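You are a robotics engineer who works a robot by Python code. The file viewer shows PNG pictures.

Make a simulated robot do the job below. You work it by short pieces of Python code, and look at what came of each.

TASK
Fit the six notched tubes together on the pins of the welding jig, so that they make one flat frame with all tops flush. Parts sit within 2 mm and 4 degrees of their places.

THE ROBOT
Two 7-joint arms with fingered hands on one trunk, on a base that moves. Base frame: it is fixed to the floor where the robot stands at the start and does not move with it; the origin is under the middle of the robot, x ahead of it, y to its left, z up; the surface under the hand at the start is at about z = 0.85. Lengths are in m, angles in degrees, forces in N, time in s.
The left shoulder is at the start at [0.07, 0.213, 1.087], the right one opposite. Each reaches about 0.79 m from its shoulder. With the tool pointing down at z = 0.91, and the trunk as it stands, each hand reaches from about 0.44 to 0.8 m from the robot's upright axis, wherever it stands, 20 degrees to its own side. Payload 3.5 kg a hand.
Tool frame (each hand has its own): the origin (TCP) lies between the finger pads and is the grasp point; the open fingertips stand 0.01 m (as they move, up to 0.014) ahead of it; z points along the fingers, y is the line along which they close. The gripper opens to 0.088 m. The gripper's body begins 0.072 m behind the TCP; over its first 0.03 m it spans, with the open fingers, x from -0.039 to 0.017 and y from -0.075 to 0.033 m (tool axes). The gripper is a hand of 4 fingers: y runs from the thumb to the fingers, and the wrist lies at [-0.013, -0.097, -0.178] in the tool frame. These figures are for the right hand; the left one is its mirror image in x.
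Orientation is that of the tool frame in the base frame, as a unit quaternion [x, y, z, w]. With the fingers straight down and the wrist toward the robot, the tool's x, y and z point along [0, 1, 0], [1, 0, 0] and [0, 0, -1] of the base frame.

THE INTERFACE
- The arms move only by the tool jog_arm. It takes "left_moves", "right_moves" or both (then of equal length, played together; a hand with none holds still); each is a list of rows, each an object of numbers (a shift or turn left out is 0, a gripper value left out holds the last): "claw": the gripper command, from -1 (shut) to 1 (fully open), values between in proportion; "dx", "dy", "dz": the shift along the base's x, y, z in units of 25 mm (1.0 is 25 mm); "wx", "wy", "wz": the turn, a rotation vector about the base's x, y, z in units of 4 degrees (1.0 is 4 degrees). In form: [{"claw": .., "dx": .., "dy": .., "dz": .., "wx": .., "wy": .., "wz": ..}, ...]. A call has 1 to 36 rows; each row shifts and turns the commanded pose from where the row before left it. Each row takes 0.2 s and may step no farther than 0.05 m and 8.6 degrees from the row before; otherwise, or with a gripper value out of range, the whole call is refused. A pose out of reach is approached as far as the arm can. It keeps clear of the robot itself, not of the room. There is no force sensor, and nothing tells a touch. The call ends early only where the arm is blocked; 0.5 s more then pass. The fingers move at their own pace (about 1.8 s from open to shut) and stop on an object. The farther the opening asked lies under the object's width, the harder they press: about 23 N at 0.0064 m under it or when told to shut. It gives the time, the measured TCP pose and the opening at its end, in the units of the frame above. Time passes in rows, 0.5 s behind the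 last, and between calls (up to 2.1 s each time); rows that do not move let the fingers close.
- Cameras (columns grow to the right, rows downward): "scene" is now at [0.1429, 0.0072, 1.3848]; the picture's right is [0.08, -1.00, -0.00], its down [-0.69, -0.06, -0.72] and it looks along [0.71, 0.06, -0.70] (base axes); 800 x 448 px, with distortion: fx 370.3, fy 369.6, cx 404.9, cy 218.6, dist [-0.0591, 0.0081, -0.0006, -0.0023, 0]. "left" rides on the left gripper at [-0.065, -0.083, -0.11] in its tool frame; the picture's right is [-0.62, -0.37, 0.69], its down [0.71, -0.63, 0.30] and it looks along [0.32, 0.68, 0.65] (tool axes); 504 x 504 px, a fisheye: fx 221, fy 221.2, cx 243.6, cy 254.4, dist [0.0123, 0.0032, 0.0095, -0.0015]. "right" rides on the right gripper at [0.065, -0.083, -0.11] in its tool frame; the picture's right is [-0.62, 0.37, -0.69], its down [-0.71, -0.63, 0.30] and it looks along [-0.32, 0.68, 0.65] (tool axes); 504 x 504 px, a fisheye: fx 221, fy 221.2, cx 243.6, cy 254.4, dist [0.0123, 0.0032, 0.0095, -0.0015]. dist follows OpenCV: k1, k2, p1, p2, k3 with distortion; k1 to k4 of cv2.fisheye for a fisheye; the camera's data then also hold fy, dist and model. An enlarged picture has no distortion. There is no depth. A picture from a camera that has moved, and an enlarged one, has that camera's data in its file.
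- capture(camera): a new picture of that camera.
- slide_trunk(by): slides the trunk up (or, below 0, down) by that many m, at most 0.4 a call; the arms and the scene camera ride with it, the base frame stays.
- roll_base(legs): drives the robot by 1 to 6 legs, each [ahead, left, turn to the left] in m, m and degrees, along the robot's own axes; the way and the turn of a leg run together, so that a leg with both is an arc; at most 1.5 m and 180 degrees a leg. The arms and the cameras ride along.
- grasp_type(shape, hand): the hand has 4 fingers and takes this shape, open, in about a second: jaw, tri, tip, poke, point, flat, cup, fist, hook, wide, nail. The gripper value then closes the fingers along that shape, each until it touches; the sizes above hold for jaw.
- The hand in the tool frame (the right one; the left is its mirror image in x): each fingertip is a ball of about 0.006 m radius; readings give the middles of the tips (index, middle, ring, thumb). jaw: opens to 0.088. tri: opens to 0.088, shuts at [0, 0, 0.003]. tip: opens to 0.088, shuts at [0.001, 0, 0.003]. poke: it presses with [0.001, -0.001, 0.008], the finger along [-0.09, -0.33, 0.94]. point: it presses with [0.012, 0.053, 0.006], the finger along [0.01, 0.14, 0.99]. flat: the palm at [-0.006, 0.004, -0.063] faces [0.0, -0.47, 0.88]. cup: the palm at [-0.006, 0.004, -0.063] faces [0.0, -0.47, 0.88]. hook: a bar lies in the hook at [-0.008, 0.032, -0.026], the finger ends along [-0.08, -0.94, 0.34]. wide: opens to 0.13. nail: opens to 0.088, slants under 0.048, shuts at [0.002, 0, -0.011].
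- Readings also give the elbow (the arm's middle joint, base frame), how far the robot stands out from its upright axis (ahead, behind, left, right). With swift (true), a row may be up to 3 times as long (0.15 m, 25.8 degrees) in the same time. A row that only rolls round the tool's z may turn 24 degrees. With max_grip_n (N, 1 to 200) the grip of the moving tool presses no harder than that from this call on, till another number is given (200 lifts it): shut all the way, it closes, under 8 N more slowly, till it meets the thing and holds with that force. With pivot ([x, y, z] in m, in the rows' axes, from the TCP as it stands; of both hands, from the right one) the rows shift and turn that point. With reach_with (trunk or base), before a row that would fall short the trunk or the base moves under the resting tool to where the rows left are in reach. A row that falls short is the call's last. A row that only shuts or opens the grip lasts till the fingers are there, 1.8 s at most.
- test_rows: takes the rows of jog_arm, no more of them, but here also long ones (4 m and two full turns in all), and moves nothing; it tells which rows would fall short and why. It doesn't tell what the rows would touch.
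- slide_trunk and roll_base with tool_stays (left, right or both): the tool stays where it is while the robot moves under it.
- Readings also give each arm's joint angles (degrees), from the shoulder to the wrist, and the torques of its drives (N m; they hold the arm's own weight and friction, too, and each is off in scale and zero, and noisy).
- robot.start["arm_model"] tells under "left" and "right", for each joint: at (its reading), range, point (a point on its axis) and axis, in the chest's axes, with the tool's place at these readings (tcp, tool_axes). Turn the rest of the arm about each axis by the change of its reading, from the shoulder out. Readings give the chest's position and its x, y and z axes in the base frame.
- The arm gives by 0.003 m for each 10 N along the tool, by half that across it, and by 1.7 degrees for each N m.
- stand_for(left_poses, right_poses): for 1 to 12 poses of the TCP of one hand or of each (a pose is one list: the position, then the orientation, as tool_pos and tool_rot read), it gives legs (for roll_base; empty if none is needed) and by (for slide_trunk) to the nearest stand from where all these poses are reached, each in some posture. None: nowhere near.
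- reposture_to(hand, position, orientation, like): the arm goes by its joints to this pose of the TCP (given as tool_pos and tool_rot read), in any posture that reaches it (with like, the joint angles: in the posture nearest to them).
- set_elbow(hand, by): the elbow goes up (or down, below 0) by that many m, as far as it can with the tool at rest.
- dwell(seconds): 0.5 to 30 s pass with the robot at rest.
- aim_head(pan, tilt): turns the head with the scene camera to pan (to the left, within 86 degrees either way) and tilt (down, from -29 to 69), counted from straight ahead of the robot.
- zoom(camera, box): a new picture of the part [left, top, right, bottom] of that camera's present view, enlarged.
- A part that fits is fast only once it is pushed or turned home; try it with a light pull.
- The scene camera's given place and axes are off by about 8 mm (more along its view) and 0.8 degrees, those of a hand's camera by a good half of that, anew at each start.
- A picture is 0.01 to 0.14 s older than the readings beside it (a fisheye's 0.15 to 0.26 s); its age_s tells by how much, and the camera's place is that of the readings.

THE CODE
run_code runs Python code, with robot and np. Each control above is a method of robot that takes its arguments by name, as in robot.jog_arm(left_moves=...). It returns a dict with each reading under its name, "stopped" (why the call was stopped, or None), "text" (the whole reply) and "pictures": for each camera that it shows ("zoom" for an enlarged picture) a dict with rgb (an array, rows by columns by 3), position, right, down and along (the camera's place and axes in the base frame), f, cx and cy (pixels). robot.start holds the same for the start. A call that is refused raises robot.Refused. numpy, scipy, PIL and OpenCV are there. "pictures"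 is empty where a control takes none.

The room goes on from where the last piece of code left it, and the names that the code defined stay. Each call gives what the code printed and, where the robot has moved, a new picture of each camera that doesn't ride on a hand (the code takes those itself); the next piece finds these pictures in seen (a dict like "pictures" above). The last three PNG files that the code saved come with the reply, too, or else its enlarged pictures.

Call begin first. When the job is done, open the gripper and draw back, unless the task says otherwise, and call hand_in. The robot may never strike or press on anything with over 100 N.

Request:
begin()

```text
The code runs in /workdir/runs/start0.
clock: 0.0
left_tool_pos: [0.5611, 0.1279, 1.1454]
left_tool_rot: [0.708, 0.707, 0.0, -0.002]
left_gripper_width: 0.0877
left_shape: jaw
left_fingertips: [[-0.0048, 0.0494, 0.0019], [0.0094, 0.0499, 0.0038], [0.0228, 0.0496, -0.0007], [-0.0008, -0.0507, 0.0011]]
left_joint angles: [163.0, 2.6, 21.3, 87.5, 24.0, -38.2, -4.5]
left_joint torques: [9.71, 1.73, 0.47, -5.03, -0.14, 0.69, -0.05]
left_elbow: [0.1821, 0.2149, 1.3623]
right_tool_pos: [0.4941, -0.2684, 1.1758]
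right_tool_rot: [0.707, 0.707, -0.001, 0.0]
right_gripper_width: 0.0875
right_shape: jaw
right_fingertips: [[0.0053, 0.0491, 0.0015], [-0.0094, 0.0496, 0.0031], [-0.023, 0.0503, 0.0005], [0.0001, -0.0505, 0.0006]]
right_joint angles: [169.9, -13.7, -37.4, 96.1, -46.1, -37.2, 12.5]
right_joint torques: [10.02, -0.15, -2.39, -4.03, 0.22, 0.61, 0.0]
right_elbow: [0.1423, -0.163, 1.3696]
trunk travel left (down, up): [-0.65, 0.19]
robot x, y, heading: [-0.0026, 0.0011, -0.1]
stands out: [0.624, 0.265, 0.276, 0.338]
chest position: [0.0037, -0.0012, 1.0855]
chest axes: [[1.0, 0.0, -0.0026], [0.0, 1.0, 0.0002], [0.0026, -0.0002, 1.0]]
head pan, tilt: [4.8, 44.0]
at 0 s; pictures: scene
```

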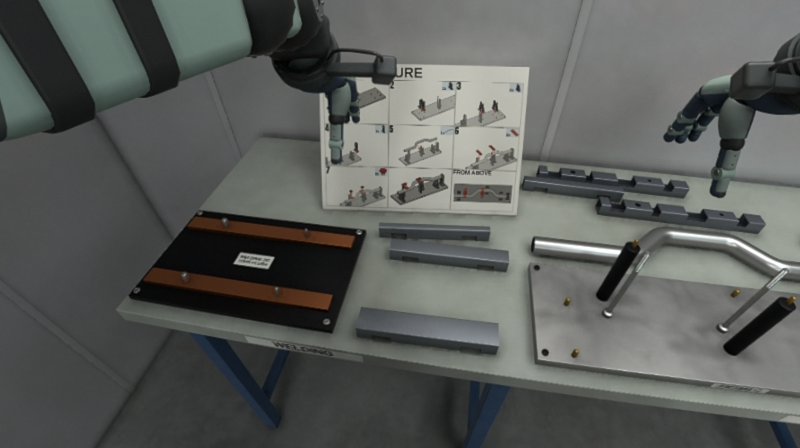

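```python
import numpy as np, cv2
from PIL import Image
print(robot.start.keys())
print(robot.start['pictures']['scene'].keys())
print(robot.start['arm_model'])
def save(p,name):
    Image.fromarray(np.asarray(p['rgb']).astype(np.uint8)).save(name)
r=robot.zoom(camera='scene',box=[110,190,390,350]); save(r['pictures']['zoom'],'z1.png')
r=robot.zoom(camera='scene',box=[340,200,540,370]); save(r['pictures']['zoom'],'z2.png')
r=robot.zoom(camera='scene',box=[510,130,790,260]); save(r['pictures']['zoom'],'z3.png')
print(r['text'])
```

```text
dict_keys(['stopped', 'text', 'clock', 'left_tool_pos', 'left_tool_rot', 'left_gripper_width', 'left_shape', 'left_fingertips', 'left_joint angles', 'left_joint torques', 'left_elbow', 'right_tool_pos', 'right_tool_rot', 'right_gripper_width', 'right_shape', 'right_fingertips', 'right_joint angles', 'right_joint torques', 'right_elbow', 'trunk travel left (down, up)', 'robot x, y, heading', 'stands out', 'chest position', 'chest axes', 'head pan, tilt', 'pictures', 'arm_model'])
dict_keys(['position', 'right', 'down', 'along', 'f', 'cx', 'cy', 'fy', 'dist', 'model', 'age_s', 'rgb'])
{'left': {'at': [163.04, 2.65, 21.31, 87.5, 23.98, -38.19, -4.53], 'range': [[-66.0, 170.0], [-23.0, 147.0], [-147.0, 147.0], [2.0, 144.0], [-84.0, 84.0], [-115.0, 115.0], [-172.0, 172.0]], 'point': [[0.0672, 0.1456, 0.0003], [0.0672, 0.2131, 0.0003], [0.0927, 0.2172, 0.0849], [0.1784, 0.2163, 0.2751], [0.3869, 0.1382, 0.2562], [0.4568, 0.1417, 0.238], [0.49, 0.1417, 0.1942]], 'axis': [[0.0, -1.0, 0.0002], [-0.9572, 0.0001, 0.2893], [-0.289, -0.0464, -0.9562], [0.3354, 0.9306, -0.1465], [0.2496, 0.0622, 0.9663], [0.0628, -0.9969, 0.0479], [-0.6051, 0.0002, 0.7961]], 'slides': [False, False, False, False, False, False, False], 'tcp': [0.5544, 0.1291, 0.0605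], 'tool_axes': [[0.0001, 1.0, -0.0002], [1.0, -0.0001, 0.0041], [0.0041, -0.0002, -1.0]]}, 'right': {'at': [169.93, -13.72, -37.41, 96.13, -46.08, -37.22, 12.53], 'range': [[-66.0, 170.0], [-23.0, 147.0], [-147.0, 147.0], [2.0, 144.0], [-84.0, 84.0], [-115.0, 115.0], [-172.0, 172.0]], 'point': [[0.0672, -0.1452, 0.0004], [0.0672, -0.2127, 0.0004], [0.082, -0.1917, 0.0851], [0.1399, -0.1597, 0.2829], [0.3211, -0.2904, 0.2889], [0.3899, -0.2809, 0.2689], [0.4232, -0.2809, 0.2251]], 'axis': [[0.0, -1.0, 0.0002], [0.985, 0.0, -0.1723], [0.1674, 0.2374, 0.9569], [0.566, 0.7716, -0.2904], [-0.2527, -0.1729, -0.952], [0.1726, -0.9762, 0.1315], [0.6052, -0.0002, -0.796]], 'slides': [False, False, False, False, False, False, False], 'tcp': [0.4876, -0.2683, 0.0915], 'tool_axes': [[0.0001, 1.0, -0.0002], [1.0, -0.0001, 0.0043], [0.0043, -0.0002, -1.0]]}}
2.59 times; it has an f, cx and cy of its own
at 0 s; pictures: z1.png, z2.png, z3.png
```

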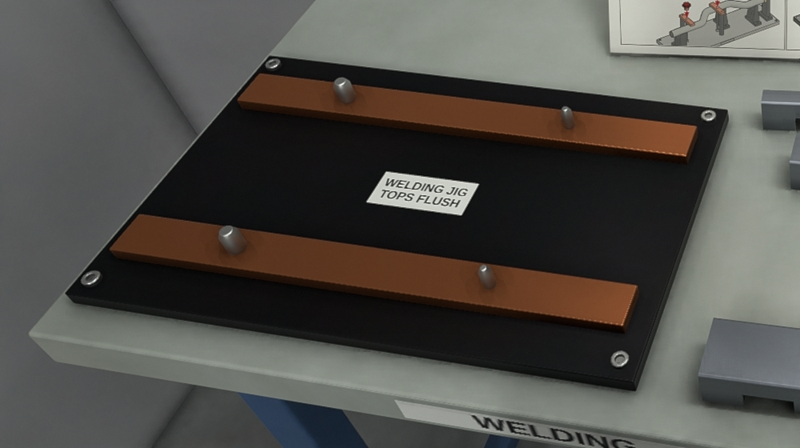

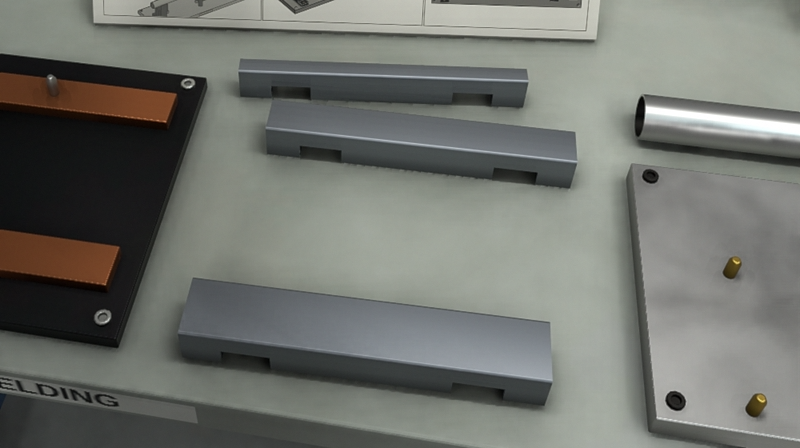

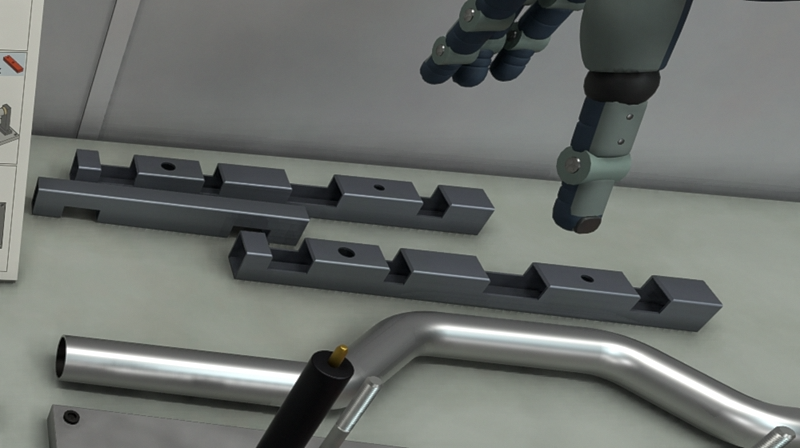

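```python
r=robot.zoom(camera='scene',box=[310,55,540,220]); save(r['pictures']['zoom'],'z1.png')
r=robot.aim_head(pan=-30,tilt=42); print(r['text'])
r=robot.capture(camera='scene'); save(r['pictures']['scene'],'z2.png')
r=robot.capture(camera='right'); save(r['pictures']['right'],'z3.png')
print({k:v for k,v in r['pictures']['right'].items() if k!='rgb'})
```

```text
clock: 1.4
left_tool_pos: [0.5614, 0.1275, 1.1458]
left_tool_rot: [0.708, 0.707, 0.0, -0.002]
left_gripper_width: 0.0877
left_shape: jaw
left_fingertips: [[-0.0048, 0.0494, 0.0019], [0.0094, 0.0499, 0.0038], [0.0228, 0.0496, -0.0007], [-0.0008, -0.0507, 0.0011]]
left_joint angles: [163.0, 2.6, 21.3, 87.3, 24.0, -38.4, -4.5]
left_joint torques: [9.86, 1.78, 0.34, -5.03, -0.16, 0.69, -0.03]
left_elbow: [0.1821, 0.2149, 1.3623]
right_tool_pos: [0.4944, -0.2687, 1.1761]
right_tool_rot: [0.707, 0.707, -0.001, 0.0]
right_gripper_width: 0.0875
right_shape: jaw
right_fingertips: [[0.0053, 0.0491, 0.0015], [-0.0094, 0.0496, 0.0031], [-0.023, 0.0503, 0.0005], [0.0001, -0.0505, 0.0006]]
right_joint angles: [169.9, -13.6, -37.4, 95.9, -46.1, -37.4, 12.6]
right_joint torques: [10.1, -0.44, -2.45, -4.19, 0.18, 0.58, -0.01]
right_elbow: [0.143, -0.162, 1.3707]
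trunk travel left (down, up): [-0.65, 0.19]
robot x, y, heading: [-0.0026, 0.0011, -0.1]
stands out: [0.625, 0.265, 0.275, 0.338]
chest position: [0.0037, -0.0012, 1.0855]
chest axes: [[1.0, 0.0, -0.0026], [0.0, 1.0, 0.0002], [0.0026, -0.0002, 1.0]]
head pan, tilt: [-30.0, 42.1]
{'position': array([ 0.4115, -0.2032,  1.286 ]), 'right': array([ 0.3687, -0.6211,  0.6916]), 'down': array([-0.6321, -0.713 , -0.3034]), 'along': array([ 0.6815, -0.3254, -0.6555]), 'f': 221.0, 'cx': 243.6, 'cy': 254.4, 'fy': 221.2, 'dist': array([ 0.0123,  0.0032,  0.0095, -0.0015]), 'model': 'fisheye', 'age_s': 0.192}
at 1 s; pictures: scene, z1.png, z2.png, z3.png
```

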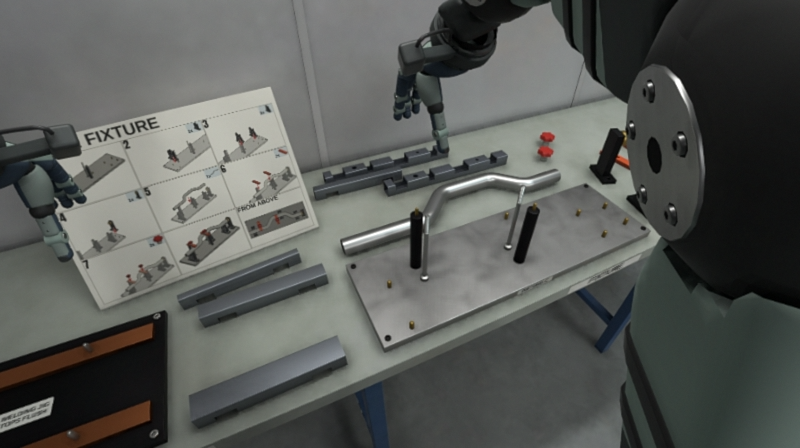

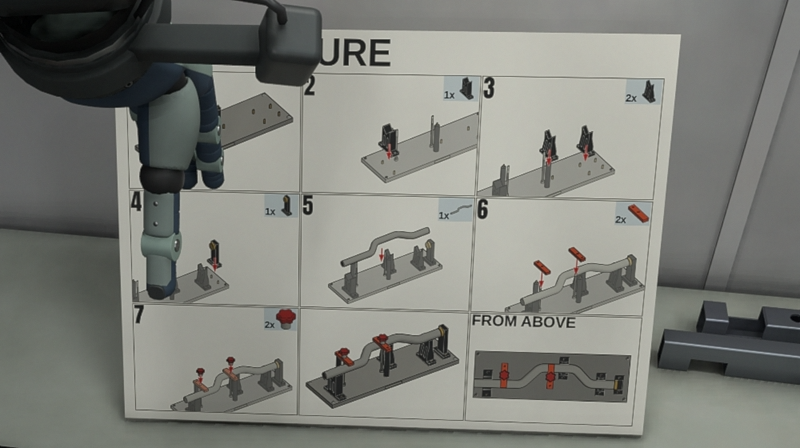

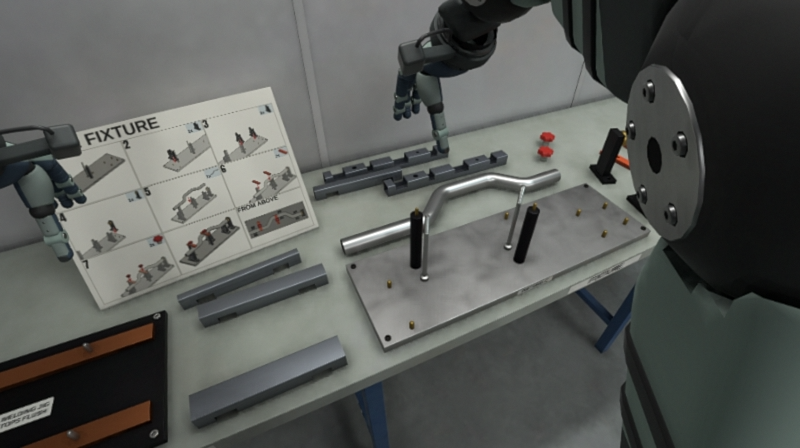

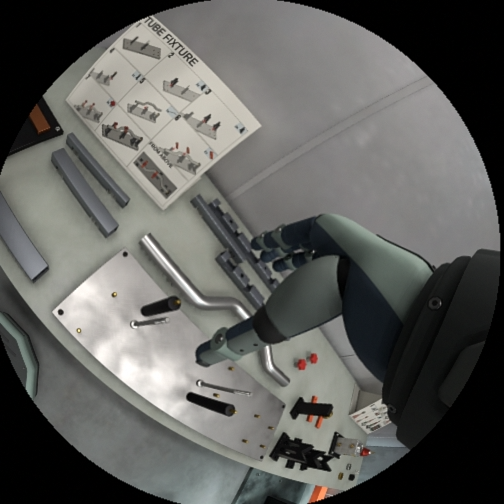

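```python
from scipy.spatial.transform import Rotation as Rot
import pickle
np.set_printoptions(precision=4,suppress=True,linewidth=160)
def ray(p,u,v):
    fx=p['f']; fy=p.get('fy',fx)
    K=np.array([[fx,0,p['cx']],[0,fy,p['cy']],[0,0,1.]])
    pt=np.array([[[u,v]]],float)
    d=p.get('dist',None)
    if d is None: x,y=(u-p['cx'])/fx,(v-p['cy'])/fy
    elif p.get('model')=='fisheye': x,y=cv2.fisheye.undistortPoints(pt,K,np.array(d,float))[0,0]
    else: x,y=cv2.undistortPoints(pt,K,np.array(d,float))[0,0]
    w=x*np.array(p['right'])+y*np.array(p['down'])+np.array(p['along'])
    return np.array(p['position'],float),w/np.linalg.norm(w)
def onz(p,u,v,z):
    o,w=ray(p,u,v); return o+w*(z-o[2])/w[2]
def proj(p,X):
    X=np.atleast_2d(np.array(X,float))-np.array(p['position'])
    c=np.stack([X@np.array(p['right']),X@np.array(p['down']),X@np.array(p['along'])],1)
    fx=p['f']; fy=p.get('fy',fx)
    K=np.array([[fx,0,p['cx']],[0,fy,p['cy']],[0,0,1.]])
    d=p.get('dist',None)
    if d is None: return np.stack([c[:,0]/c[:,2]*fx+p['cx'],c[:,1]/c[:,2]*fy+p['cy']],1)
    if p.get('model')=='fisheye':
        r=np.hypot(c[:,0],c[:,1]); th=np.arctan2(r,c[:,2]); 
        td=th*(1+d[0]*th**2+d[1]*th**4+d[2]*th**6+d[3]*th**8)
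        return np.stack([c[:,0]/r*td*fx+p['cx'],c[:,1]/r*td*fy+p['cy']],1)
    return cv2.projectPoints(c,np.zeros(3),np.zeros(3),K,np.array(d,float))[0][:,0]
S0=robot.start['pictures']['scene']
print({k:v for k,v in S0.items() if k!='rgb'})
for n,(u,v,z) in dict(jigNL=(131,296,.86),jigNR=(332,331,.86),jigFR=(366,230,.86),jigFL=(200,211,.86),
  pinNL=(185,279,.868),pinNR=(278,295,.868),pinFL=(226,225,.868),pinFR=(307,236,.868),
  A_l=(356,335,.85),A_r=(497,354,.85),B_l=(389,259,.85),B_r=(507,271,.85),C_l=(380,236,.85),C_r=(489,241,.85),
  D_l=(522,190,.85),D_r=(622,199,.85),R1_l=(598,213,.85),R1_r=(760,233,.85),R2_r=(684,198,.85),
  sheetL=(323,208,.85),sheetR=(516,215,.85),tblNL=(117,309,.85),tblFL=(258,137,.85),tblN=(520,380,.85),tblF=(700,178,.85),
  postL=(601,298,.865),postR=(730,350,.865)).items():
    print(n,onz(S0,u,v,z))
```

```text
{'position': array([0.1429, 0.0072, 1.3848]), 'right': array([ 0.0833, -0.9965, -0.0004]), 'down': array([-0.6941, -0.0578, -0.7176]), 'along': array([ 0.715 ,  0.0601, -0.6965]), 'f': 370.3, 'cx': 404.9, 'cy': 218.6, 'fy': 369.6, 'dist': array([-0.0591,  0.0081, -0.0006, -0.0023,  0.    ]), 'model': 'radial', 'age_s': 0.045}
jigNL [0.4519 0.5042 0.86  ]
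jigNR [0.4212 0.1445 0.86  ]
jigFR [0.643  0.1262 0.86  ]
jigFL [0.6686 0.4851 0.86  ]
pinNL [0.4905 0.4208 0.868 ]
pinNR [0.4737 0.2466 0.868 ]
pinFL [0.6255 0.4048 0.868 ]
pinFR [0.61   0.2347 0.868 ]
A_l [0.4229 0.1079 0.85  ]
A_r [ 0.4085 -0.1111  0.85  ]
B_l [0.5814 0.0738 0.85  ]
B_r [ 0.5705 -0.1435  0.85  ]
C_l [0.6385 0.0983 0.85  ]
C_r [ 0.6426 -0.1162  0.85  ]
D_l [ 0.807  -0.2041  0.85  ]
D_r [ 0.7953 -0.4282  0.85  ]
R1_l [ 0.7433 -0.3587  0.85  ]
R1_r [ 0.7099 -0.6981  0.85  ]
R2_r [ 0.812  -0.5785  0.85  ]
sheetL [0.7099 0.2307 0.85  ]
sheetR [ 0.7222 -0.1793  0.85  ]
tblNL [0.4303 0.5225 0.85  ]
tblFL [0.9767 0.4776 0.85  ]
tblN [ 0.3704 -0.1412  0.85  ]
tblF [ 0.894  -0.6568  0.85  ]
postL [ 0.5125 -0.2927  0.865 ]
postR [ 0.428  -0.4715  0.865 ]
at 1 s; pictures: none, as the robot has not moved
```

```python
r=robot.aim_head(pan=0,tilt=69)
r=robot.capture(camera='scene'); Sd=r['pictures']['scene']
r=robot.capture(camera='left'); save(r['pictures']['left'],'z3.png')
print({k:v for k,v in Sd.items() if k!='rgb'})
```

```text
{'position': array([ 0.1132, -0.0003,  1.352 ]), 'right': array([ 0.0001, -1.    , -0.0002]), 'down': array([-0.9332,  0.    , -0.3594]), 'along': array([ 0.3594,  0.0002, -0.9332]), 'f': 370.3, 'cx': 404.9, 'cy': 218.6, 'fy': 369.6, 'dist': array([-0.0591,  0.0081, -0.0006, -0.0023,  0.    ]), 'model': 'radial', 'age_s': 0.031}
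at 3 s; pictures: scene, z3.png
```

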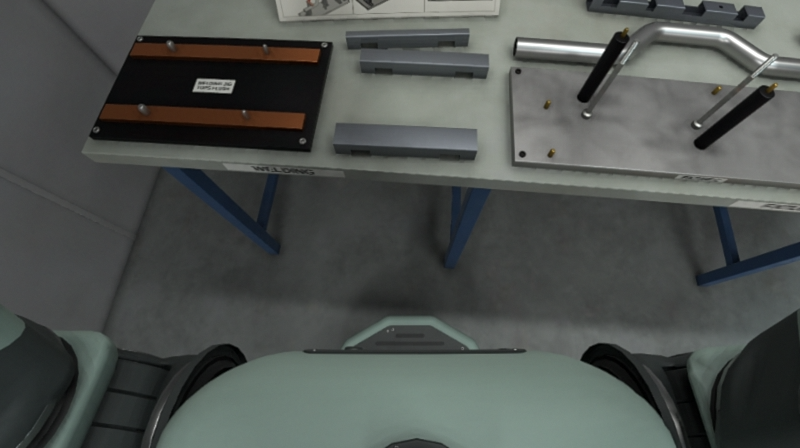

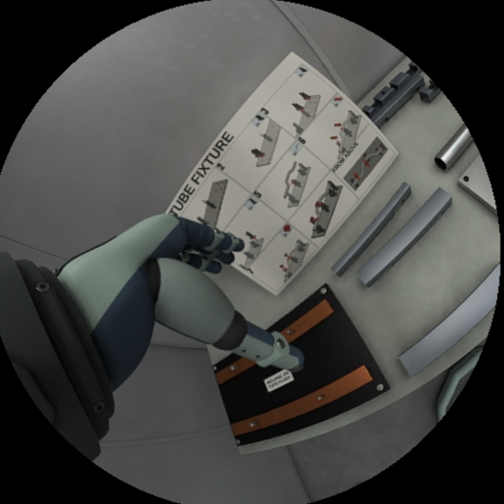

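```python
for n,(u,v,z) in dict(leg1=(275,253,0),leg2=(450,267,0),leg3=(700,285,0),wallA=(135,235,0),wallB=(103,330,0),base=(410,318,0.1),base2=(410,318,0.3),
   tblNL=(83,151,.85),tblN=(500,180,.85),tblN2=(780,199,.85),
   pinNL=(143,114,.868),pinNR=(246,117,.868),pinFL=(171,50,.868),pinFR=(266,53,.868),A_l=(334,153,.85),A_r=(476,160,.85)).items():
    print(n,onz(Sd,u,v,z))
def tri(obs):
    A=np.zeros((3,3)); b=np.zeros(3)
    for p,u,v in obs:
        o,w=ray(p,u,v); M=np.eye(3)-np.outer(w,w); A+=M; b+=M@o
    X=np.linalg.solve(A,b)
    return X,[np.linalg.norm(np.cross(X-ray(p,u,v)[0],ray(p,u,v)[1])) for p,u,v in obs]
r=robot.aim_head(pan=60,tilt=35)
```

```text
leg1 [0.4934 0.4932 0.    ]
leg2 [ 0.4398 -0.1685  0.    ]
leg3 [ 0.3616 -1.1271  0.    ]
wallA [0.5637 1.0649 0.    ]
wallB [0.1986 1.0944 0.    ]
base [ 0.2435 -0.0171  0.1   ]
base2 [ 0.2227 -0.0144  0.3   ]
tblNL [0.4247 0.5244 0.85  ]
tblN [ 0.3696 -0.1451  0.85  ]
tblN2 [ 0.3394 -0.5962  0.85  ]
pinNL [0.4819 0.4248 0.868 ]
pinNR [0.4729 0.252  0.868 ]
pinFL [0.619  0.4119 0.868 ]
pinFR [0.6069 0.2395 0.868 ]
A_l [0.4167 0.1106 0.85  ]
A_r [ 0.4043 -0.1108  0.85  ]
at 4 s; pictures: scene
```

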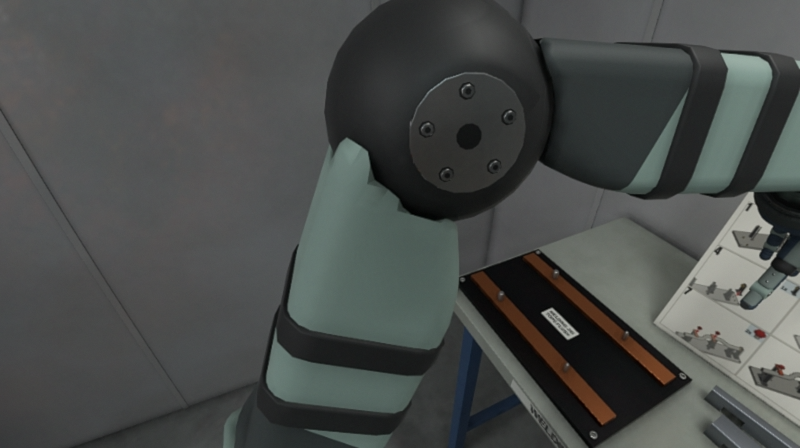

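```python
import time
ST={'r':r}
def upd(r):
    if 'left_tool_pos' in r: ST['r']=r
    if r.get('stopped'): print('STOPPED:',r['stopped'])
    return r
def pose(h):
    r=ST['r']; return np.array(r[h+'_tool_pos'],float),Rot.from_quat(r[h+'_tool_rot'])
RD=Rot.from_matrix(np.array([[0,1,0],[1,0,0],[0,0,-1]]).T)
def down(yaw): return Rot.from_euler('z',yaw,degrees=True)*RD
def mkrows(dp,drv,step=0.03,astep=6,claw=None,n=None):
    dp=np.array(dp,float); drv=np.array(drv,float)
    if n is None: n=max(1,int(np.ceil(max(np.linalg.norm(dp)/step,np.linalg.norm(drv)/astep))))
    row=dict(dx=dp[0]/n/.025,dy=dp[1]/n/.025,dz=dp[2]/n/.025,wx=drv[0]/n/4,wy=drv[1]/n/4,wz=drv[2]/n/4)
    row={k:float(v) for k,v in row.items()}
    if claw is not None: row['claw']=float(claw)
    return [dict(row) for _ in range(n)]
def jog(h,rows,**kw):
    for i in range(0,len(rows),36):
        r=upd(robot.jog_arm(**{h+'_moves':rows[i:i+36]},**kw))
        if r.get('stopped'): break
    return r
def rel(h,dp=(0,0,0),drv=(0,0,0),step=0.03,astep=6,claw=None,n=None,**kw):
    return jog(h,mkrows(dp,drv,step,astep,claw,n),**kw)
def delta(h,P=None,R=None):
    p,q=pose(h)
    dp=np.zeros(3) if P is None else np.array(P)-p
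    drv=np.zeros(3) if R is None else (R*q.inv()).as_rotvec(degrees=True)
    return dp,drv
def goto(h,P=None,R=None,step=0.03,astep=6,claw=None,**kw):
    dp,drv=delta(h,P,R); return rel(h,dp,drv,step,astep,claw,**kw)
def test(h,*wps):
    p,q=pose(h); rows=[]
    for P,R in wps:
        P=p if P is None else np.array(P); R=q if R is None else R
        rows+=mkrows(P-p,(R*q.inv()).as_rotvec(degrees=True),n=1); p,q=P,R
    print(robot.test_rows(**{h+'_moves':rows})['text'])
def show(h=None):
    r=ST['r']
    for k in ([h] if h else ['left','right']):
        p,q=pose(k); print(k,p,'rv',(q*RD.inv()).as_rotvec(degrees=True).round(2),'w',r[k+'_gripper_width'],'J',r[k+'_joint angles'],'elb',r[k+'_elbow'],'T',r[k+'_joint torques'])
    print('base',r['robot x, y, heading'],'chest',r['chest position'],'head',r['head pan, tilt'],'t',r['clock'])
def head(p,t): return upd(robot.aim_head(pan=p,tilt=t))
def cap(c,name=None):
    p=robot.capture(camera=c)['pictures'][c]; p['st']={k:v for k,v in ST['r'].items() if k not in('pictures','text')}; p['cam']=c
    if name: save(p,name)
    return p
def zoom(c,box,name=None):
    p=robot.zoom(camera=c,box=[float(b) for b in box])['pictures']['zoom']; p['st']={k:v for k,v in ST['r'].items() if k not in('pictures','text')}; p['cam']=c
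    if name: save(p,name)
    return p
head(0,50)
test('left',([0.45,0.33,1.17],None)); test('right',([0.45,-0.33,1.17],None))
```

```text
every row is in reach
left fingertips at the last pose, as now bent (base frame): [[0.497, 0.326, 1.167], [0.498, 0.34, 1.166], [0.498, 0.354, 1.169], [0.398, 0.331, 1.168]]
every row is in reach
right fingertips at the last pose, as now bent (base frame): [[0.497, -0.325, 1.168], [0.498, -0.339, 1.167], [0.498, -0.353, 1.17], [0.398, -0.33, 1.169]]
at 6 s; pictures: scene
```

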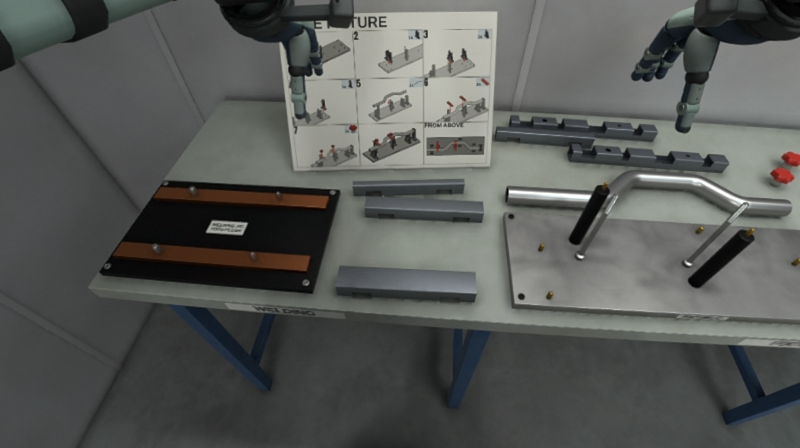

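```python
goto('left',[0.45,0.33,1.17]); goto('right',[0.45,-0.33,1.17]); show()
head(0,50)
V={}
V['s0']=cap('scene')
V['A0']=zoom('scene',[325,240,490,330],'z1.png')
V['BC0']=zoom('scene',[340,155,500,245],'z2.png')
V['J0']=zoom('scene',[90,165,350,305],'z3.png')
print({k:v for k,v in V['A0'].items() if k not in('rgb','st')},V['A0']['rgb'].shape)
```

```text
left [0.4472 0.3308 1.1685] rv [ 0.16  0.16 -0.08] w 0.0877 J [170.4, 49.8, 47.8, 97.0, 80.3, -25.3, -50.8] elb [0.1202, 0.4245, 1.286] T [6.84, -9.36, 5.13, -3.16, -1.03, 0.42, -0.06]
right [ 0.4493 -0.3328  1.1708] rv [-0.08  0.08  0.  ] w 0.0875 J [170.0, -11.5, -51.0, 100.5, -54.2, -36.3, 4.0] elb [0.1382, -0.1797, 1.3714] T [9.2, -1.35, -2.23, -3.98, -0.04, 0.54, -0.04]
base [-0.0026, 0.0011, -0.1] chest [0.0026, 0.0002, 1.086] head [0.1, 50.0] t 10.3
{'position': array([0.1366, 0.001 , 1.3755]), 'right': array([ 0.001 , -1.    ,  0.0006]), 'down': array([-0.7673, -0.0012, -0.6413]), 'along': array([ 0.6413,  0.0001, -0.7673]), 'f': 1780.1, 'cx': 386.2, 'cy': -98.8, 'age_s': 0.033, 'cam': 'scene'} (448, 800, 3)
at 11 s; pictures: scene, z1.png, z2.png, z3.png
```

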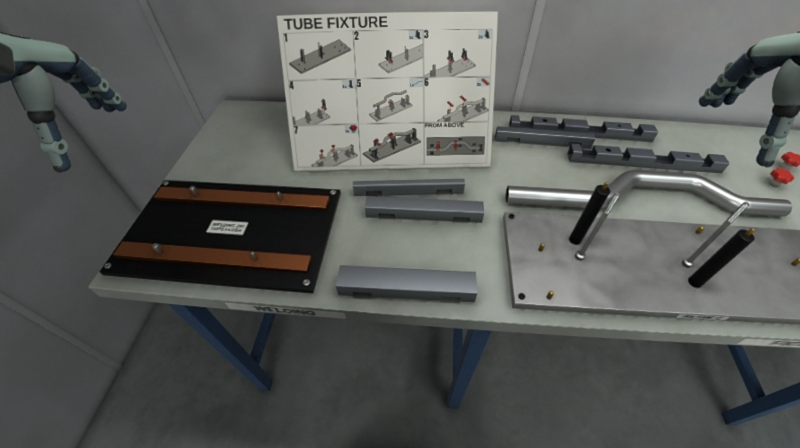

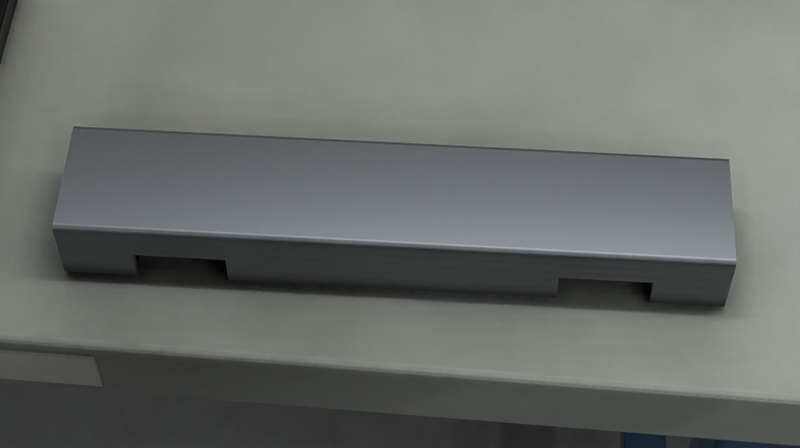

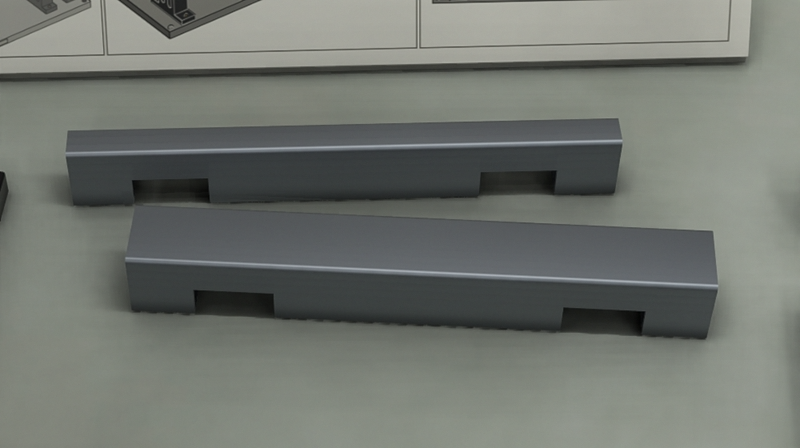

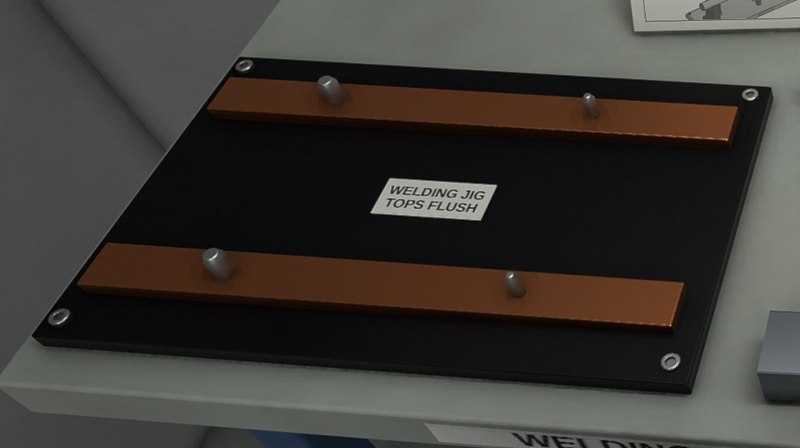

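```python
from scipy.optimize import least_squares
def fit_tube(p,c,nt,zt=0.85):
    # c: near-top-left, near-bot-left, near-top-right, near-bot-right, far-top-left, far-top-right ; nt: notch top corners L->R
    def model(q):
        x,y,yaw,L,W,H=q[:6]; a=np.array([np.cos(yaw),np.sin(yaw),0]); l=np.array([-a[1],a[0],0]); o=np.array([x,y,zt]); z=np.array([0,0,1.])
        P=[o-a*W/2+l*L/2+z*H,o-a*W/2+l*L/2,o-a*W/2-l*L/2+z*H,o-a*W/2-l*L/2,o+a*W/2+l*L/2+z*H,o+a*W/2-l*L/2+z*H]
        P+=[o-a*W/2+l*s+z*q[10] for s in q[6:10]]
        return np.array(P)
    uv=np.array(list(c)+list(nt),float); m=onz(p,*uv[:6].mean(0),zt+.02)
    s=least_squares(lambda q:(proj(p,model(q))-uv).ravel(),[m[0],m[1],0,.22,.03,.025,.08,.05,-.05,-.08,.012])
    q=s.x; print('c',q[:2],'yaw',np.degrees(q[2]).round(2),'LWH',q[3:6]*1e3,'notch',q[6:10]*1e3,'depth',q[10]*1e3,'rms',np.sqrt(np.mean(s.fun**2)).round(2)); return q
fit_tube(V['A0'],[(53,227),(65,272),(736,263),(724,306),(74,127),(729,159)],[(135,255),(226,260),(559,278),(652,282)])
fit_tube(V['BC0'],[(125,259),(132,311),(718,287),(707,338),(135,206),(713,231)],[(194,290),(273,294),(563,308),(645,311)])
fit_tube(V['BC0'],[(66,154),(73,205),(622,141),(615,193),(67,131),(618,119)],[(132,180),(208,178),(481,172),(556,170)])
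for n,(u,v) in dict(NL=(214,253),NR=(511,274),FL=(326,80),FR=(588,96)).items(): print(n,onz(V['J0'],u,v,0.885))
```

```text
c [ 0.4302 -0.0021] yaw -3.25 LWH [214.4087  37.556   28.762 ] notch [ 82.8546  53.4567 -53.1836 -82.6903] depth 13.462621133482344 rms 0.4
c [ 0.5855 -0.0345] yaw -3.42 LWH [214.2973  26.9949  28.9963] notch [ 82.944   53.673  -52.9372 -82.832 ] depth 13.569741255311108 rms 0.42
c [ 0.6427 -0.0067] yaw 1.92 LWH [214.1769  12.4434  28.4794] notch [ 82.86    53.294  -53.3332 -82.7489] depth 13.484587653417236 rms 0.4
NL [0.4882 0.4145 0.885 ]
NR [0.4743 0.2464 0.885 ]
FL [0.6226 0.403  0.885 ]
FR [0.6088 0.2342 0.885 ]
at 11 s; pictures: none, as the robot has not moved
```

```python
r=upd(robot.roll_base(legs=[[0,0,-4.3],[0.06,-0.40,0]])); show()
head(0,42)
V['s1']=cap('scene')
```

```text
left [ 0.4991 -0.083   1.1681] rv [ 0.    0.   -3.16] w 0.0877 J [170.3, 49.8, 47.8, 96.9, 80.3, -25.3, -50.8] elb [0.1809, 0.0258, 1.2872] T [6.82, -10.01, 5.3, -2.93, -0.9, 0.43, 0.0]
right [ 0.4649 -0.7451  1.1705] rv [-0.08  0.08 -3.24] w 0.0875 J [170.0, -11.4, -51.0, 100.5, -54.2, -36.3, 4.0] elb [0.162, -0.5706, 1.3721] T [9.06, -1.87, -2.03, -3.92, -0.05, 0.53, -0.02]
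base [0.0328, -0.3888, -3.0] chest [0.0361, -0.3879, 1.0869] head [0.1, 50.0] t 14.7
at 16 s; pictures: scene
```

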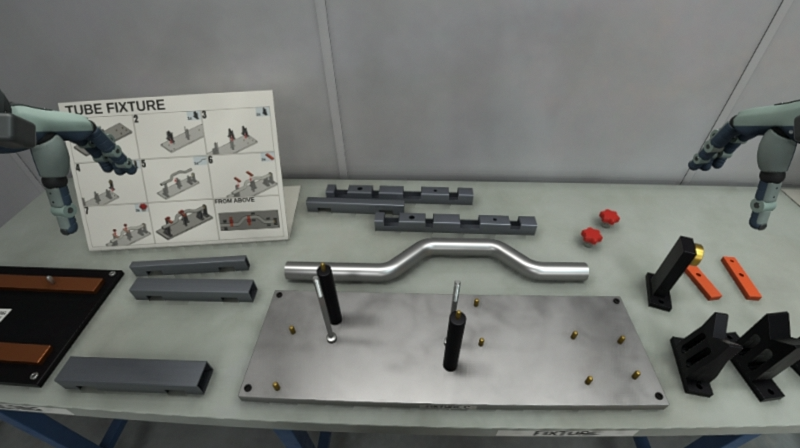

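```python
V['R1a']=zoom('scene',[365,170,545,270],'z1.png')
V['R2a']=zoom('scene',[298,155,482,258],'z2.png')
V['posts']=zoom('scene',[280,240,540,385],'z3.png')
```

```text
at 16 s; pictures: z1.png, z2.png, z3.png
```

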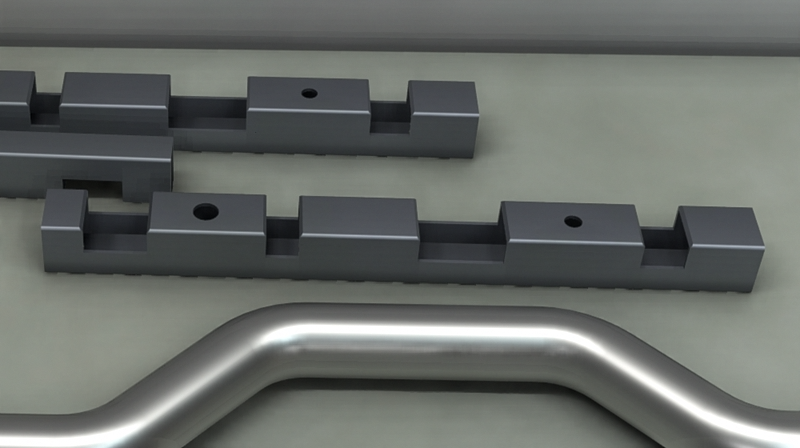

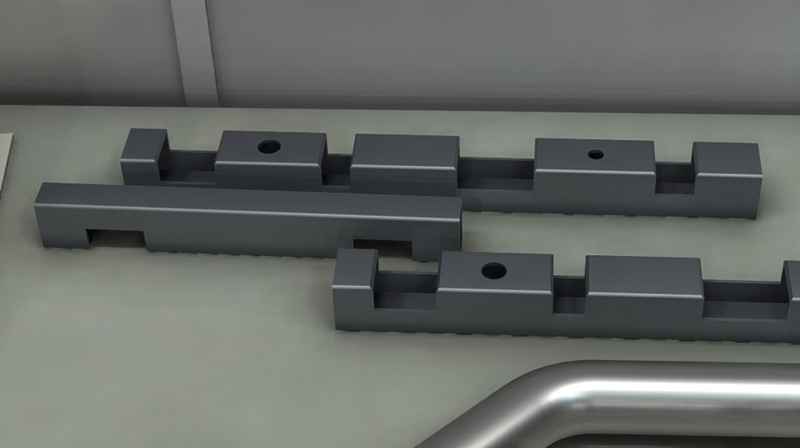

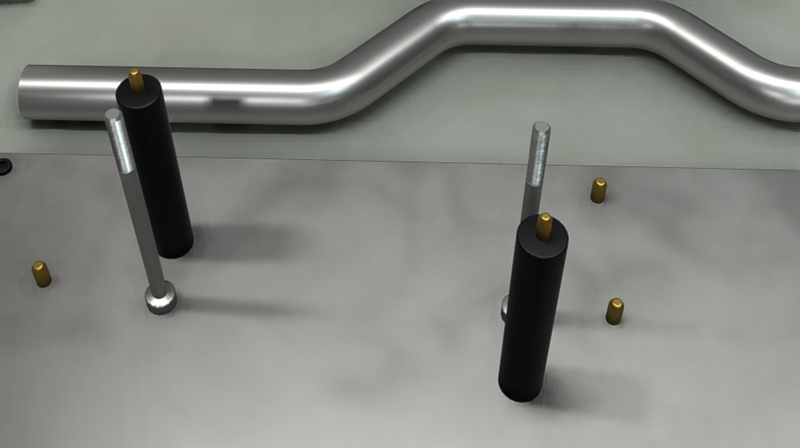

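```python
def fit_rail(p,c,edges,holes,zt=0.85):
    def model(q):
        x,y,yaw,L,W,H=q[:6]; a=np.array([np.cos(yaw),np.sin(yaw),0]); l=np.array([-a[1],a[0],0]); o=np.array([x,y,zt]); z=np.array([0,0,1.])
        P=[o-a*W/2+l*L/2+z*H,o-a*W/2+l*L/2,o-a*W/2-l*L/2+z*H,o-a*W/2-l*L/2,o+a*W/2+l*L/2+z*H,o+a*W/2-l*L/2+z*H]
        P+=[o-a*W/2+l*s+z*H for s in q[6:14]]
        P+=[o+l*s+z*H for s in q[14:16]]
        return np.array(P)
    uv=np.array(list(c)+list(edges)+list(holes),float); m=onz(p,*uv[:6].mean(0),zt+.02)
    s=least_squares(lambda q:(proj(p,model(q))-uv).ravel(),[m[0],m[1],0,.33,.03,.028]+list(np.linspace(.14,-.14,8))+[.085,-.085])
    q=s.x; e=q[6:14]*1e3
    print('c',q[:2],'yaw',np.degrees(q[2]).round(2),'LWH',q[3:6]*1e3,'\n notch c',(e[::2]+e[1::2])/2,'w',e[::2]-e[1::2],'holes',q[14:]*1e3,'rms',np.sqrt(np.mean(s.fun**2)).round(2)); return q
qR1=fit_rail(V['R1a'],[(41,228),(45,272),(765,246),(751,292),(47,189),(753,207)],[(82,229),(147,231),(265,234),(298,235),(418,238),(507,240),(643,243),(689,245)],[(205.5,211),(573,221)])
qR2=fit_rail(V['R2a'],[(120,159),(124,197),(762,176),(756,219),(130,128),(759,143)],[(159,160),(214,162),(321,165),(350,166),(458,169),(535,171),(655,174),(696,175)],[(269,146.5),(595.5,154)])
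qD=fit_tube(V['R2a'],[(34,204),(43,247),(462,220),(461,263),(43,183),(462,197)],[(86,229),(144,231),(353,239),(413,241)])
p=V['posts']
for b,t in [((175,244),(135,72)),((521,383),(545,216)),((161,300),(113,114))]:
    B=onz(p,*b,0.865); o,w=ray(p,*t); s=((B-o)[:2]@w[:2])/(w[:2]@w[:2]); print(B,o+w*s)
print(onz(V['s1'],450,183,.85),onz(V['s1'],460,247,.875),onz(V['s1'],288,240,.85),onz(V['s1'],300,186,.85))
```

```text
c [ 0.7329 -0.5297] yaw -5.31 LWH [331.1868  27.4044  28.7246] 
 notch c [ 131.7784   54.9036  -27.9056 -120.4355] w [30.0062 15.1483 40.5986 20.8525] holes [ 90.1783 -80.1732] rms 0.41
c [ 0.8381 -0.4187] yaw -5.68 LWH [331.2646  27.9438  26.5771] 
 notch c [ 130.3434   53.1507  -29.7128 -121.2294] w [28.5829 14.9795 39.5058 20.8835] holes [ 89.4327 -80.6241] rms 0.84
c [ 0.8007 -0.3215] yaw -6.31 LWH [213.1878  17.4333  28.271 ] notch [ 82.6711  53.1657 -52.4499 -82.558 ] depth 13.303248905737274 rms 0.43
[ 0.5139 -0.3023  0.865 ] [ 0.5137 -0.3018  1.0051]
[ 0.4276 -0.4759  0.865 ] [ 0.4283 -0.4737  1.0058]
[ 0.4813 -0.2978  0.865 ] [ 0.4813 -0.2977  1.016 ]
[ 0.8921 -0.5437  0.85  ] [ 0.6561 -0.5264  0.875 ] [ 0.7177 -0.1862  0.85  ] [ 0.8999 -0.1826  0.85  ]
at 16 s; pictures: none, as the robot has not moved
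```

```python
def drive(x,y,hd):
    bx,by,bh=ST['r']['robot x, y, heading']; c,s=np.cos(np.radians(bh)),np.sin(np.radians(bh))
    d=np.array([x-bx,y-by]); legs=[[float(c*d[0]+s*d[1]),float(-s*d[0]+c*d[1]),0.]]
    if abs(hd-bh)>1.0: legs.append([0,0,float(hd-bh)])
    return upd(robot.roll_base(legs=legs))
# back wall from its vertical strip
for p,uv in [(S0,(548,150)),(V['s1'],(340,165))]:
    print(ray(p,*uv))
o1,w1=ray(S0,548,150); o2,w2=ray(V['s1'],340,165)
t=np.linalg.solve(np.array([w1[:2],-w2[:2]]).T,(o2-o1)[:2]); print('wall strip',o1+w1*t[0],o2+w2*t[1])
drive(-0.03,0.19,-4.4); show()
head(10,52)
```

```text
(array([0.1429, 0.0072, 1.3848]), array([ 0.8053, -0.293 , -0.5154]))
(array([ 0.1784, -0.3947,  1.3876]), array([ 0.8253,  0.1256, -0.5505]))
wall strip [ 0.9322 -0.2799  0.8797] [ 0.9322 -0.2799  0.8848]
left [0.4424 0.4835 1.1675] rv [-0.08  0.24 -4.05] w 0.0877 J [170.4, 49.9, 47.8, 97.0, 80.3, -25.3, -50.8] elb [0.125, 0.5954, 1.2858] T [6.35, -9.96, 5.37, -3.04, -1.12, 0.39, -0.03]
right [ 0.397  -0.18    1.1711] rv [-0.08  0.08 -4.05] w 0.0875 J [170.0, -11.5, -51.0, 100.5, -54.2, -36.3, 4.0] elb [0.0982, -0.0006, 1.373] T [8.29, -1.79, -2.07, -4.08, 0.13, 0.58, -0.01]
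base [-0.0279, 0.1861, -4.1] chest [-0.0245, 0.1844, 1.0861] head [0.1, 42.1] t 19.8
at 21 s; pictures: scene
```

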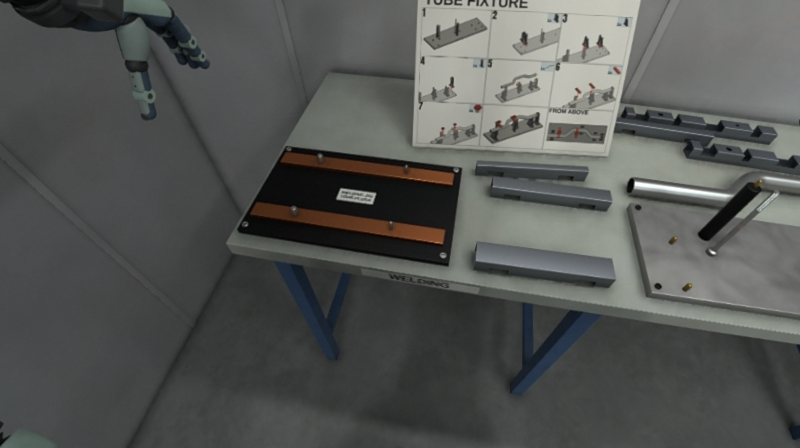

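```python
V['s2']=cap('scene')
LM={n:onz(V['s2'],u,v,0.862) for n,(u,v) in dict(sNL=(244.5,224.5),sNR=(443,255.5),sFL=(289,150),sFR=(457,170),lab=(356,197)).items()}
print(LM)
def zoom_at(c,X,half=None,name=None,full=None):
    f=full if full is not None else cap(c)
    u,v=proj(f,X)[0]
    if c=='scene': hw=half or 66.7; hh=hw*448/800; Wd,Ht=800,448
    else: hw=hh=half or 42; Wd=Ht=504
    u=np.clip(u,hw,Wd-hw); v=np.clip(v,hh,Ht-hh)
    return zoom(c,[u-hw,v-hh,u+hw,v+hh],name)
def crop(p,X,r=60,s=1):
    u,v=proj(p,X)[0]; M=np.array([[s,0,r*s-u*s],[0,s,r*s-v*s]],float)
    return cv2.warpAffine(np.asarray(p['rgb']).astype(np.uint8),M,(2*r*s,2*r*s),flags=cv2.INTER_CUBIC)
ims=[];ims2=[]
fl=cap('left','z2.png')
for n,X in LM.items():
    p=zoom_at('scene',X,full=V['s2']); ims.append(crop(p,X,45,2))
    p=zoom_at('left',X,full=fl); ims2.append(crop(p,X,45,2)); 
print({k:v for k,v in p.items() if k not in('rgb','st')},p['rgb'].shape)
Image.fromarray(np.vstack([np.hstack(ims),np.hstack(ims2)])).save('z1.png')
save(p,'z3.png')
```

```text
{'sNL': array([0.4602, 0.5061, 0.862 ]), 'sNR': array([0.4334, 0.1602, 0.862 ]), 'sFL': array([0.656 , 0.4857, 0.862 ]), 'sFR': array([0.6334, 0.1412, 0.862 ]), 'lab': array([0.5433, 0.3242, 0.862 ])}
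{'position': array([0.3568, 0.4235, 1.277 ]), 'right': array([-0.4137, -0.5917, -0.6919]), 'down': array([-0.578 ,  0.7578, -0.3025]), 'along': array([ 0.7034,  0.2748, -0.6555]), 'f': 810.7, 'cx': -371.9, 'cy': 396.8, 'age_s': 0.182, 'cam': 'left'} (504, 504, 3)
at 21 s; pictures: z2.png, z1.png, z3.png
```

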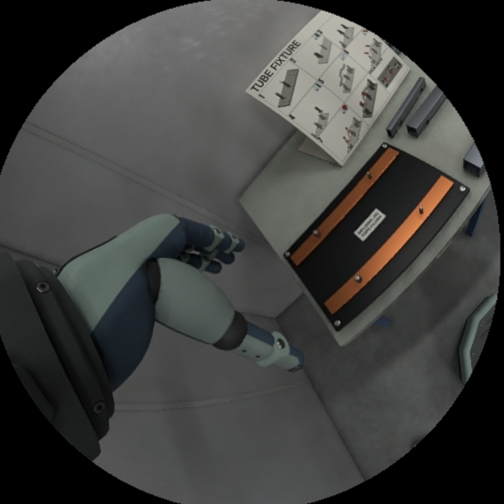

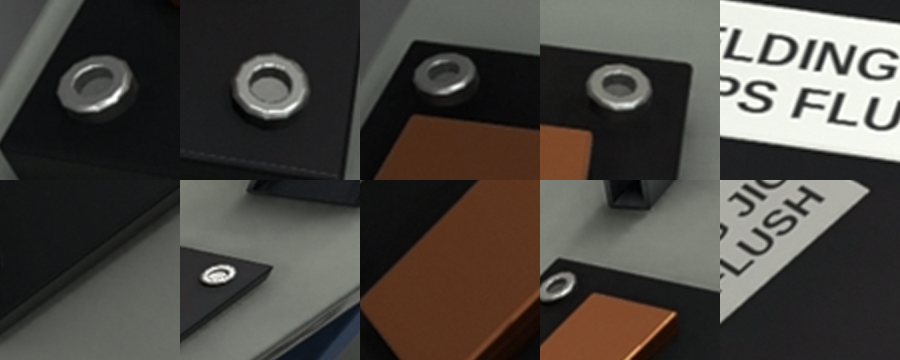

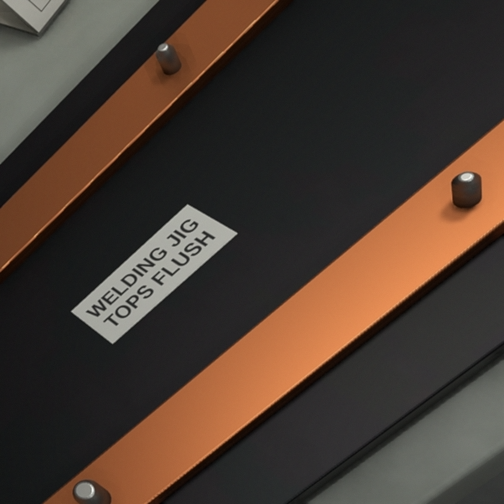

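```python
from scipy import ndimage as ndi
def rect(p,C,half,res,yaw=0,hw=None):
    # top view about C: image up = +ahead, image left = +left
    hw=hw or half
    n=int(2*half/res); m=int(2*hw/res); a=np.array([np.cos(np.radians(yaw)),np.sin(np.radians(yaw)),0]); l=np.array([-a[1],a[0],0])
    jj,ii=np.meshgrid(np.arange(m),np.arange(n))
    f=lambda j,i: np.array(C)+np.multiply.outer((half-np.asarray(i)*res),a)+np.multiply.outer((hw-np.asarray(j)*res),l)
    uv=proj(p,f(jj.ravel(),ii.ravel())).astype(np.float32)
    im=cv2.remap(np.asarray(p['rgb']).astype(np.uint8),uv[:,0].reshape(n,m),uv[:,1].reshape(n,m),cv2.INTER_LINEAR,borderMode=cv2.BORDER_CONSTANT,borderValue=(255,0,255))
    return im,f
def det_screw(p,X,half=0.03,dbg=None):
    res=0.0002
    im,f=rect(p,X,half,res); g=im.astype(float).mean(2); g=ndi.gaussian_filter(g,0.7)
    bg=np.percentile(g,8); best=None
    for th in (bg+28,bg+40):
        m=ndi.binary_fill_holes(g>th); lab,n=ndi.label(m)
        for k in range(1,n+1):
            c=(lab==k); A=c.sum()*res*res*1e6
            if not 60<A<190: continue
            ii,jj=np.nonzero(c)
            if ii.min()==0 or jj.min()==0 or ii.max()==g.shape[0]-1 or jj.max()==g.shape[1]-1: continue
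            col=im[c].astype(float).mean(0)
            if col[0]>1.25*col[2]+8: continue
            ev=np.linalg.eigvalsh(np.cov(ii,jj)); 
            if ev[1]/ev[0]>1.5 or A/(4*np.pi*np.sqrt(ev.prod())*res*res*1e6)<0.95: continue
            d=np.hypot(ii.mean()-half/res,jj.mean()-half/res)
            if best is None or d<best[0]: best=(d,jj.mean(),ii.mean(),A)
        if best: break
    if dbg is not None:
        im=im.copy()
        if best: cv2.circle(im,(int(best[1]),int(best[2])),3,(255,0,0),-1)
        dbg.append(cv2.resize(im,(150,150)))
    if best is None: return None
    return proj(p,f(best[1],best[2]))[0]
def det_label(p,X,dbg=None):
    res=0.00025; half=0.045; hw=0.065
    im,f=rect(p,X,half,res,yaw=-4.4,hw=hw); g=im.astype(float).min(2); g[(im[...,1]==0)&(im[...,0]==255)]=0
    bg=np.percentile(g,30); hi=np.percentile(g,96); 
    m=ndi.binary_fill_holes(g>(bg+hi)/2); lab,n=ndi.label(m); out=None
    for k in range(1,n+1):
        c=(lab==k); A=c.sum()*res*res*1e6
        if not 1400<A<2600: continue
        ii,jj=np.nonzero(c); pts=np.stack([jj,ii],1).astype(float)
        cs=[pts[np.argmax(pts@np.array(d))] for d in [(-1,-1),(1,-1),(1,1),(-1,1)]]
        lines=[]; ok=True
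        for a,b in zip(cs,cs[1:]+cs[:1]):
            t=(b-a)/np.linalg.norm(b-a); nn=np.array([t[1],-t[0]]); E=[]
            for s in np.linspace(.08,.92,30):
                c0=a+(b-a)*s; d=np.arange(-5,5.01,.25); v=ndi.map_coordinates(g,[c0[1]+d*nn[1],c0[0]+d*nn[0]],order=1)
                gr=np.clip(-np.diff(v),0,None)**2; E.append(c0+nn*((d[1:]-.125)@gr/(gr.sum()+1e-9)))
            E=np.array(E); mu=E.mean(0); w=np.linalg.svd(E-mu)[2][1]; lines.append((w,w@mu))
            if np.std((E-mu)@w)>0.8: ok=False
        if not ok: continue
        out=[np.linalg.solve(np.array([lines[i-1][0],lines[i][0]]),[lines[i-1][1],lines[i][1]]) for i in range(4)]
    if dbg is not None:
        im=im.copy()
        for q in out or []: cv2.circle(im,(int(q[0]),int(q[1])),5,(255,0,0),-1)
        dbg.append(cv2.resize(im,(216,150)))
    if out is None: return None
    return [proj(p,f(*q))[0] for q in out]
CAL={c:np.zeros(6) for c in('scene','left','right')}
def cal(p,q=None):
    q=CAL[p['cam']] if q is None else q
    M=np.array([p['right'],p['down'],p['along']],float).T
    U,_,Vt=np.linalg.svd(M); M=U@Vt
    M2=M@Rot.from_rotvec(q[3:6]).as_matrix()
    o=dict(p); o['position']=np.array(p['position'])+M@q[:3]; o['right'],o['down'],o['along']=M2.T; o['cam']='done'; return o
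def visible(f,X):
    d=np.array(X)-f['position']; c=d@f['along']/np.linalg.norm(d)
    if f.get('model')=='fisheye': return c>np.cos(np.radians(56))
    u,v=proj(f,X)[0]; return c>0.4 and 15<u<785 and 10<v<438
def zoom_for(c,f,X,rad):
    fc=cal(f); uv=proj(fc,np.array(X)+rad*np.array([[1,0,0],[-1,0,0],[0,1,0],[0,-1,0],[0,0,0]]))
    h=np.abs(uv[:4]-uv[4]).max(0)
    half=max(66.7,h[0],h[1]*800/448) if c=='scene' else max(42,h.max())
    return zoom_at(c,X,half=min(half,200),full=fc)
def observe(c,dbg=None,half=0.03):
    f=cap(c); O=[]
    for n,X in LM.items():
        if not visible(cal(f),X): 
            if dbg is not None: dbg.append(np.zeros((150,216 if n=='lab' else 150,3),np.uint8))
            continue
        p=zoom_for(c,f,X,0.055 if n=='lab' else half); meta={k:v for k,v in p.items() if k!='rgb'}
        if n=='lab':
            r=det_label(cal(p),X,dbg)
            if r is not None: O+=[(meta,'l%d'%i,uv) for i,uv in enumerate(r)]
        else:
            uv=det_screw(cal(p),X,half,dbg)
            if uv is not None: O.append((meta,n,uv))
    return O
VIEWS=[]; rows=[]
for c in('scene','left'):
    dbg=[]; O=observe(c,dbg); VIEWS.append(O); rows.append(np.hstack(dbg)); print(c,[(n,onz(p,*uv,.862)[:2]) for p,n,uv in O])
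Image.fromarray(np.vstack(rows)).save('z1.png')
```

```text
scene [('sNL', array([0.4615, 0.5059])), ('sNR', array([0.4341, 0.1601])), ('sFL', array([0.6599, 0.488 ])), ('sFR', array([0.634, 0.143])), ('l0', array([0.5617, 0.357 ])), ('l1', array([0.5565, 0.2893])), ('l2', array([0.5293, 0.2916])), ('l3', array([0.5345, 0.3594]))]
left [('sNL', array([0.4771, 0.5227])), ('sFR', array([0.652 , 0.1499])), ('l0', array([0.5803, 0.3704])), ('l1', array([0.5744, 0.3007])), ('l2', array([0.5464, 0.3031])), ('l3', array([0.5524, 0.3728]))]
at 21 s; pictures: z1.png
```

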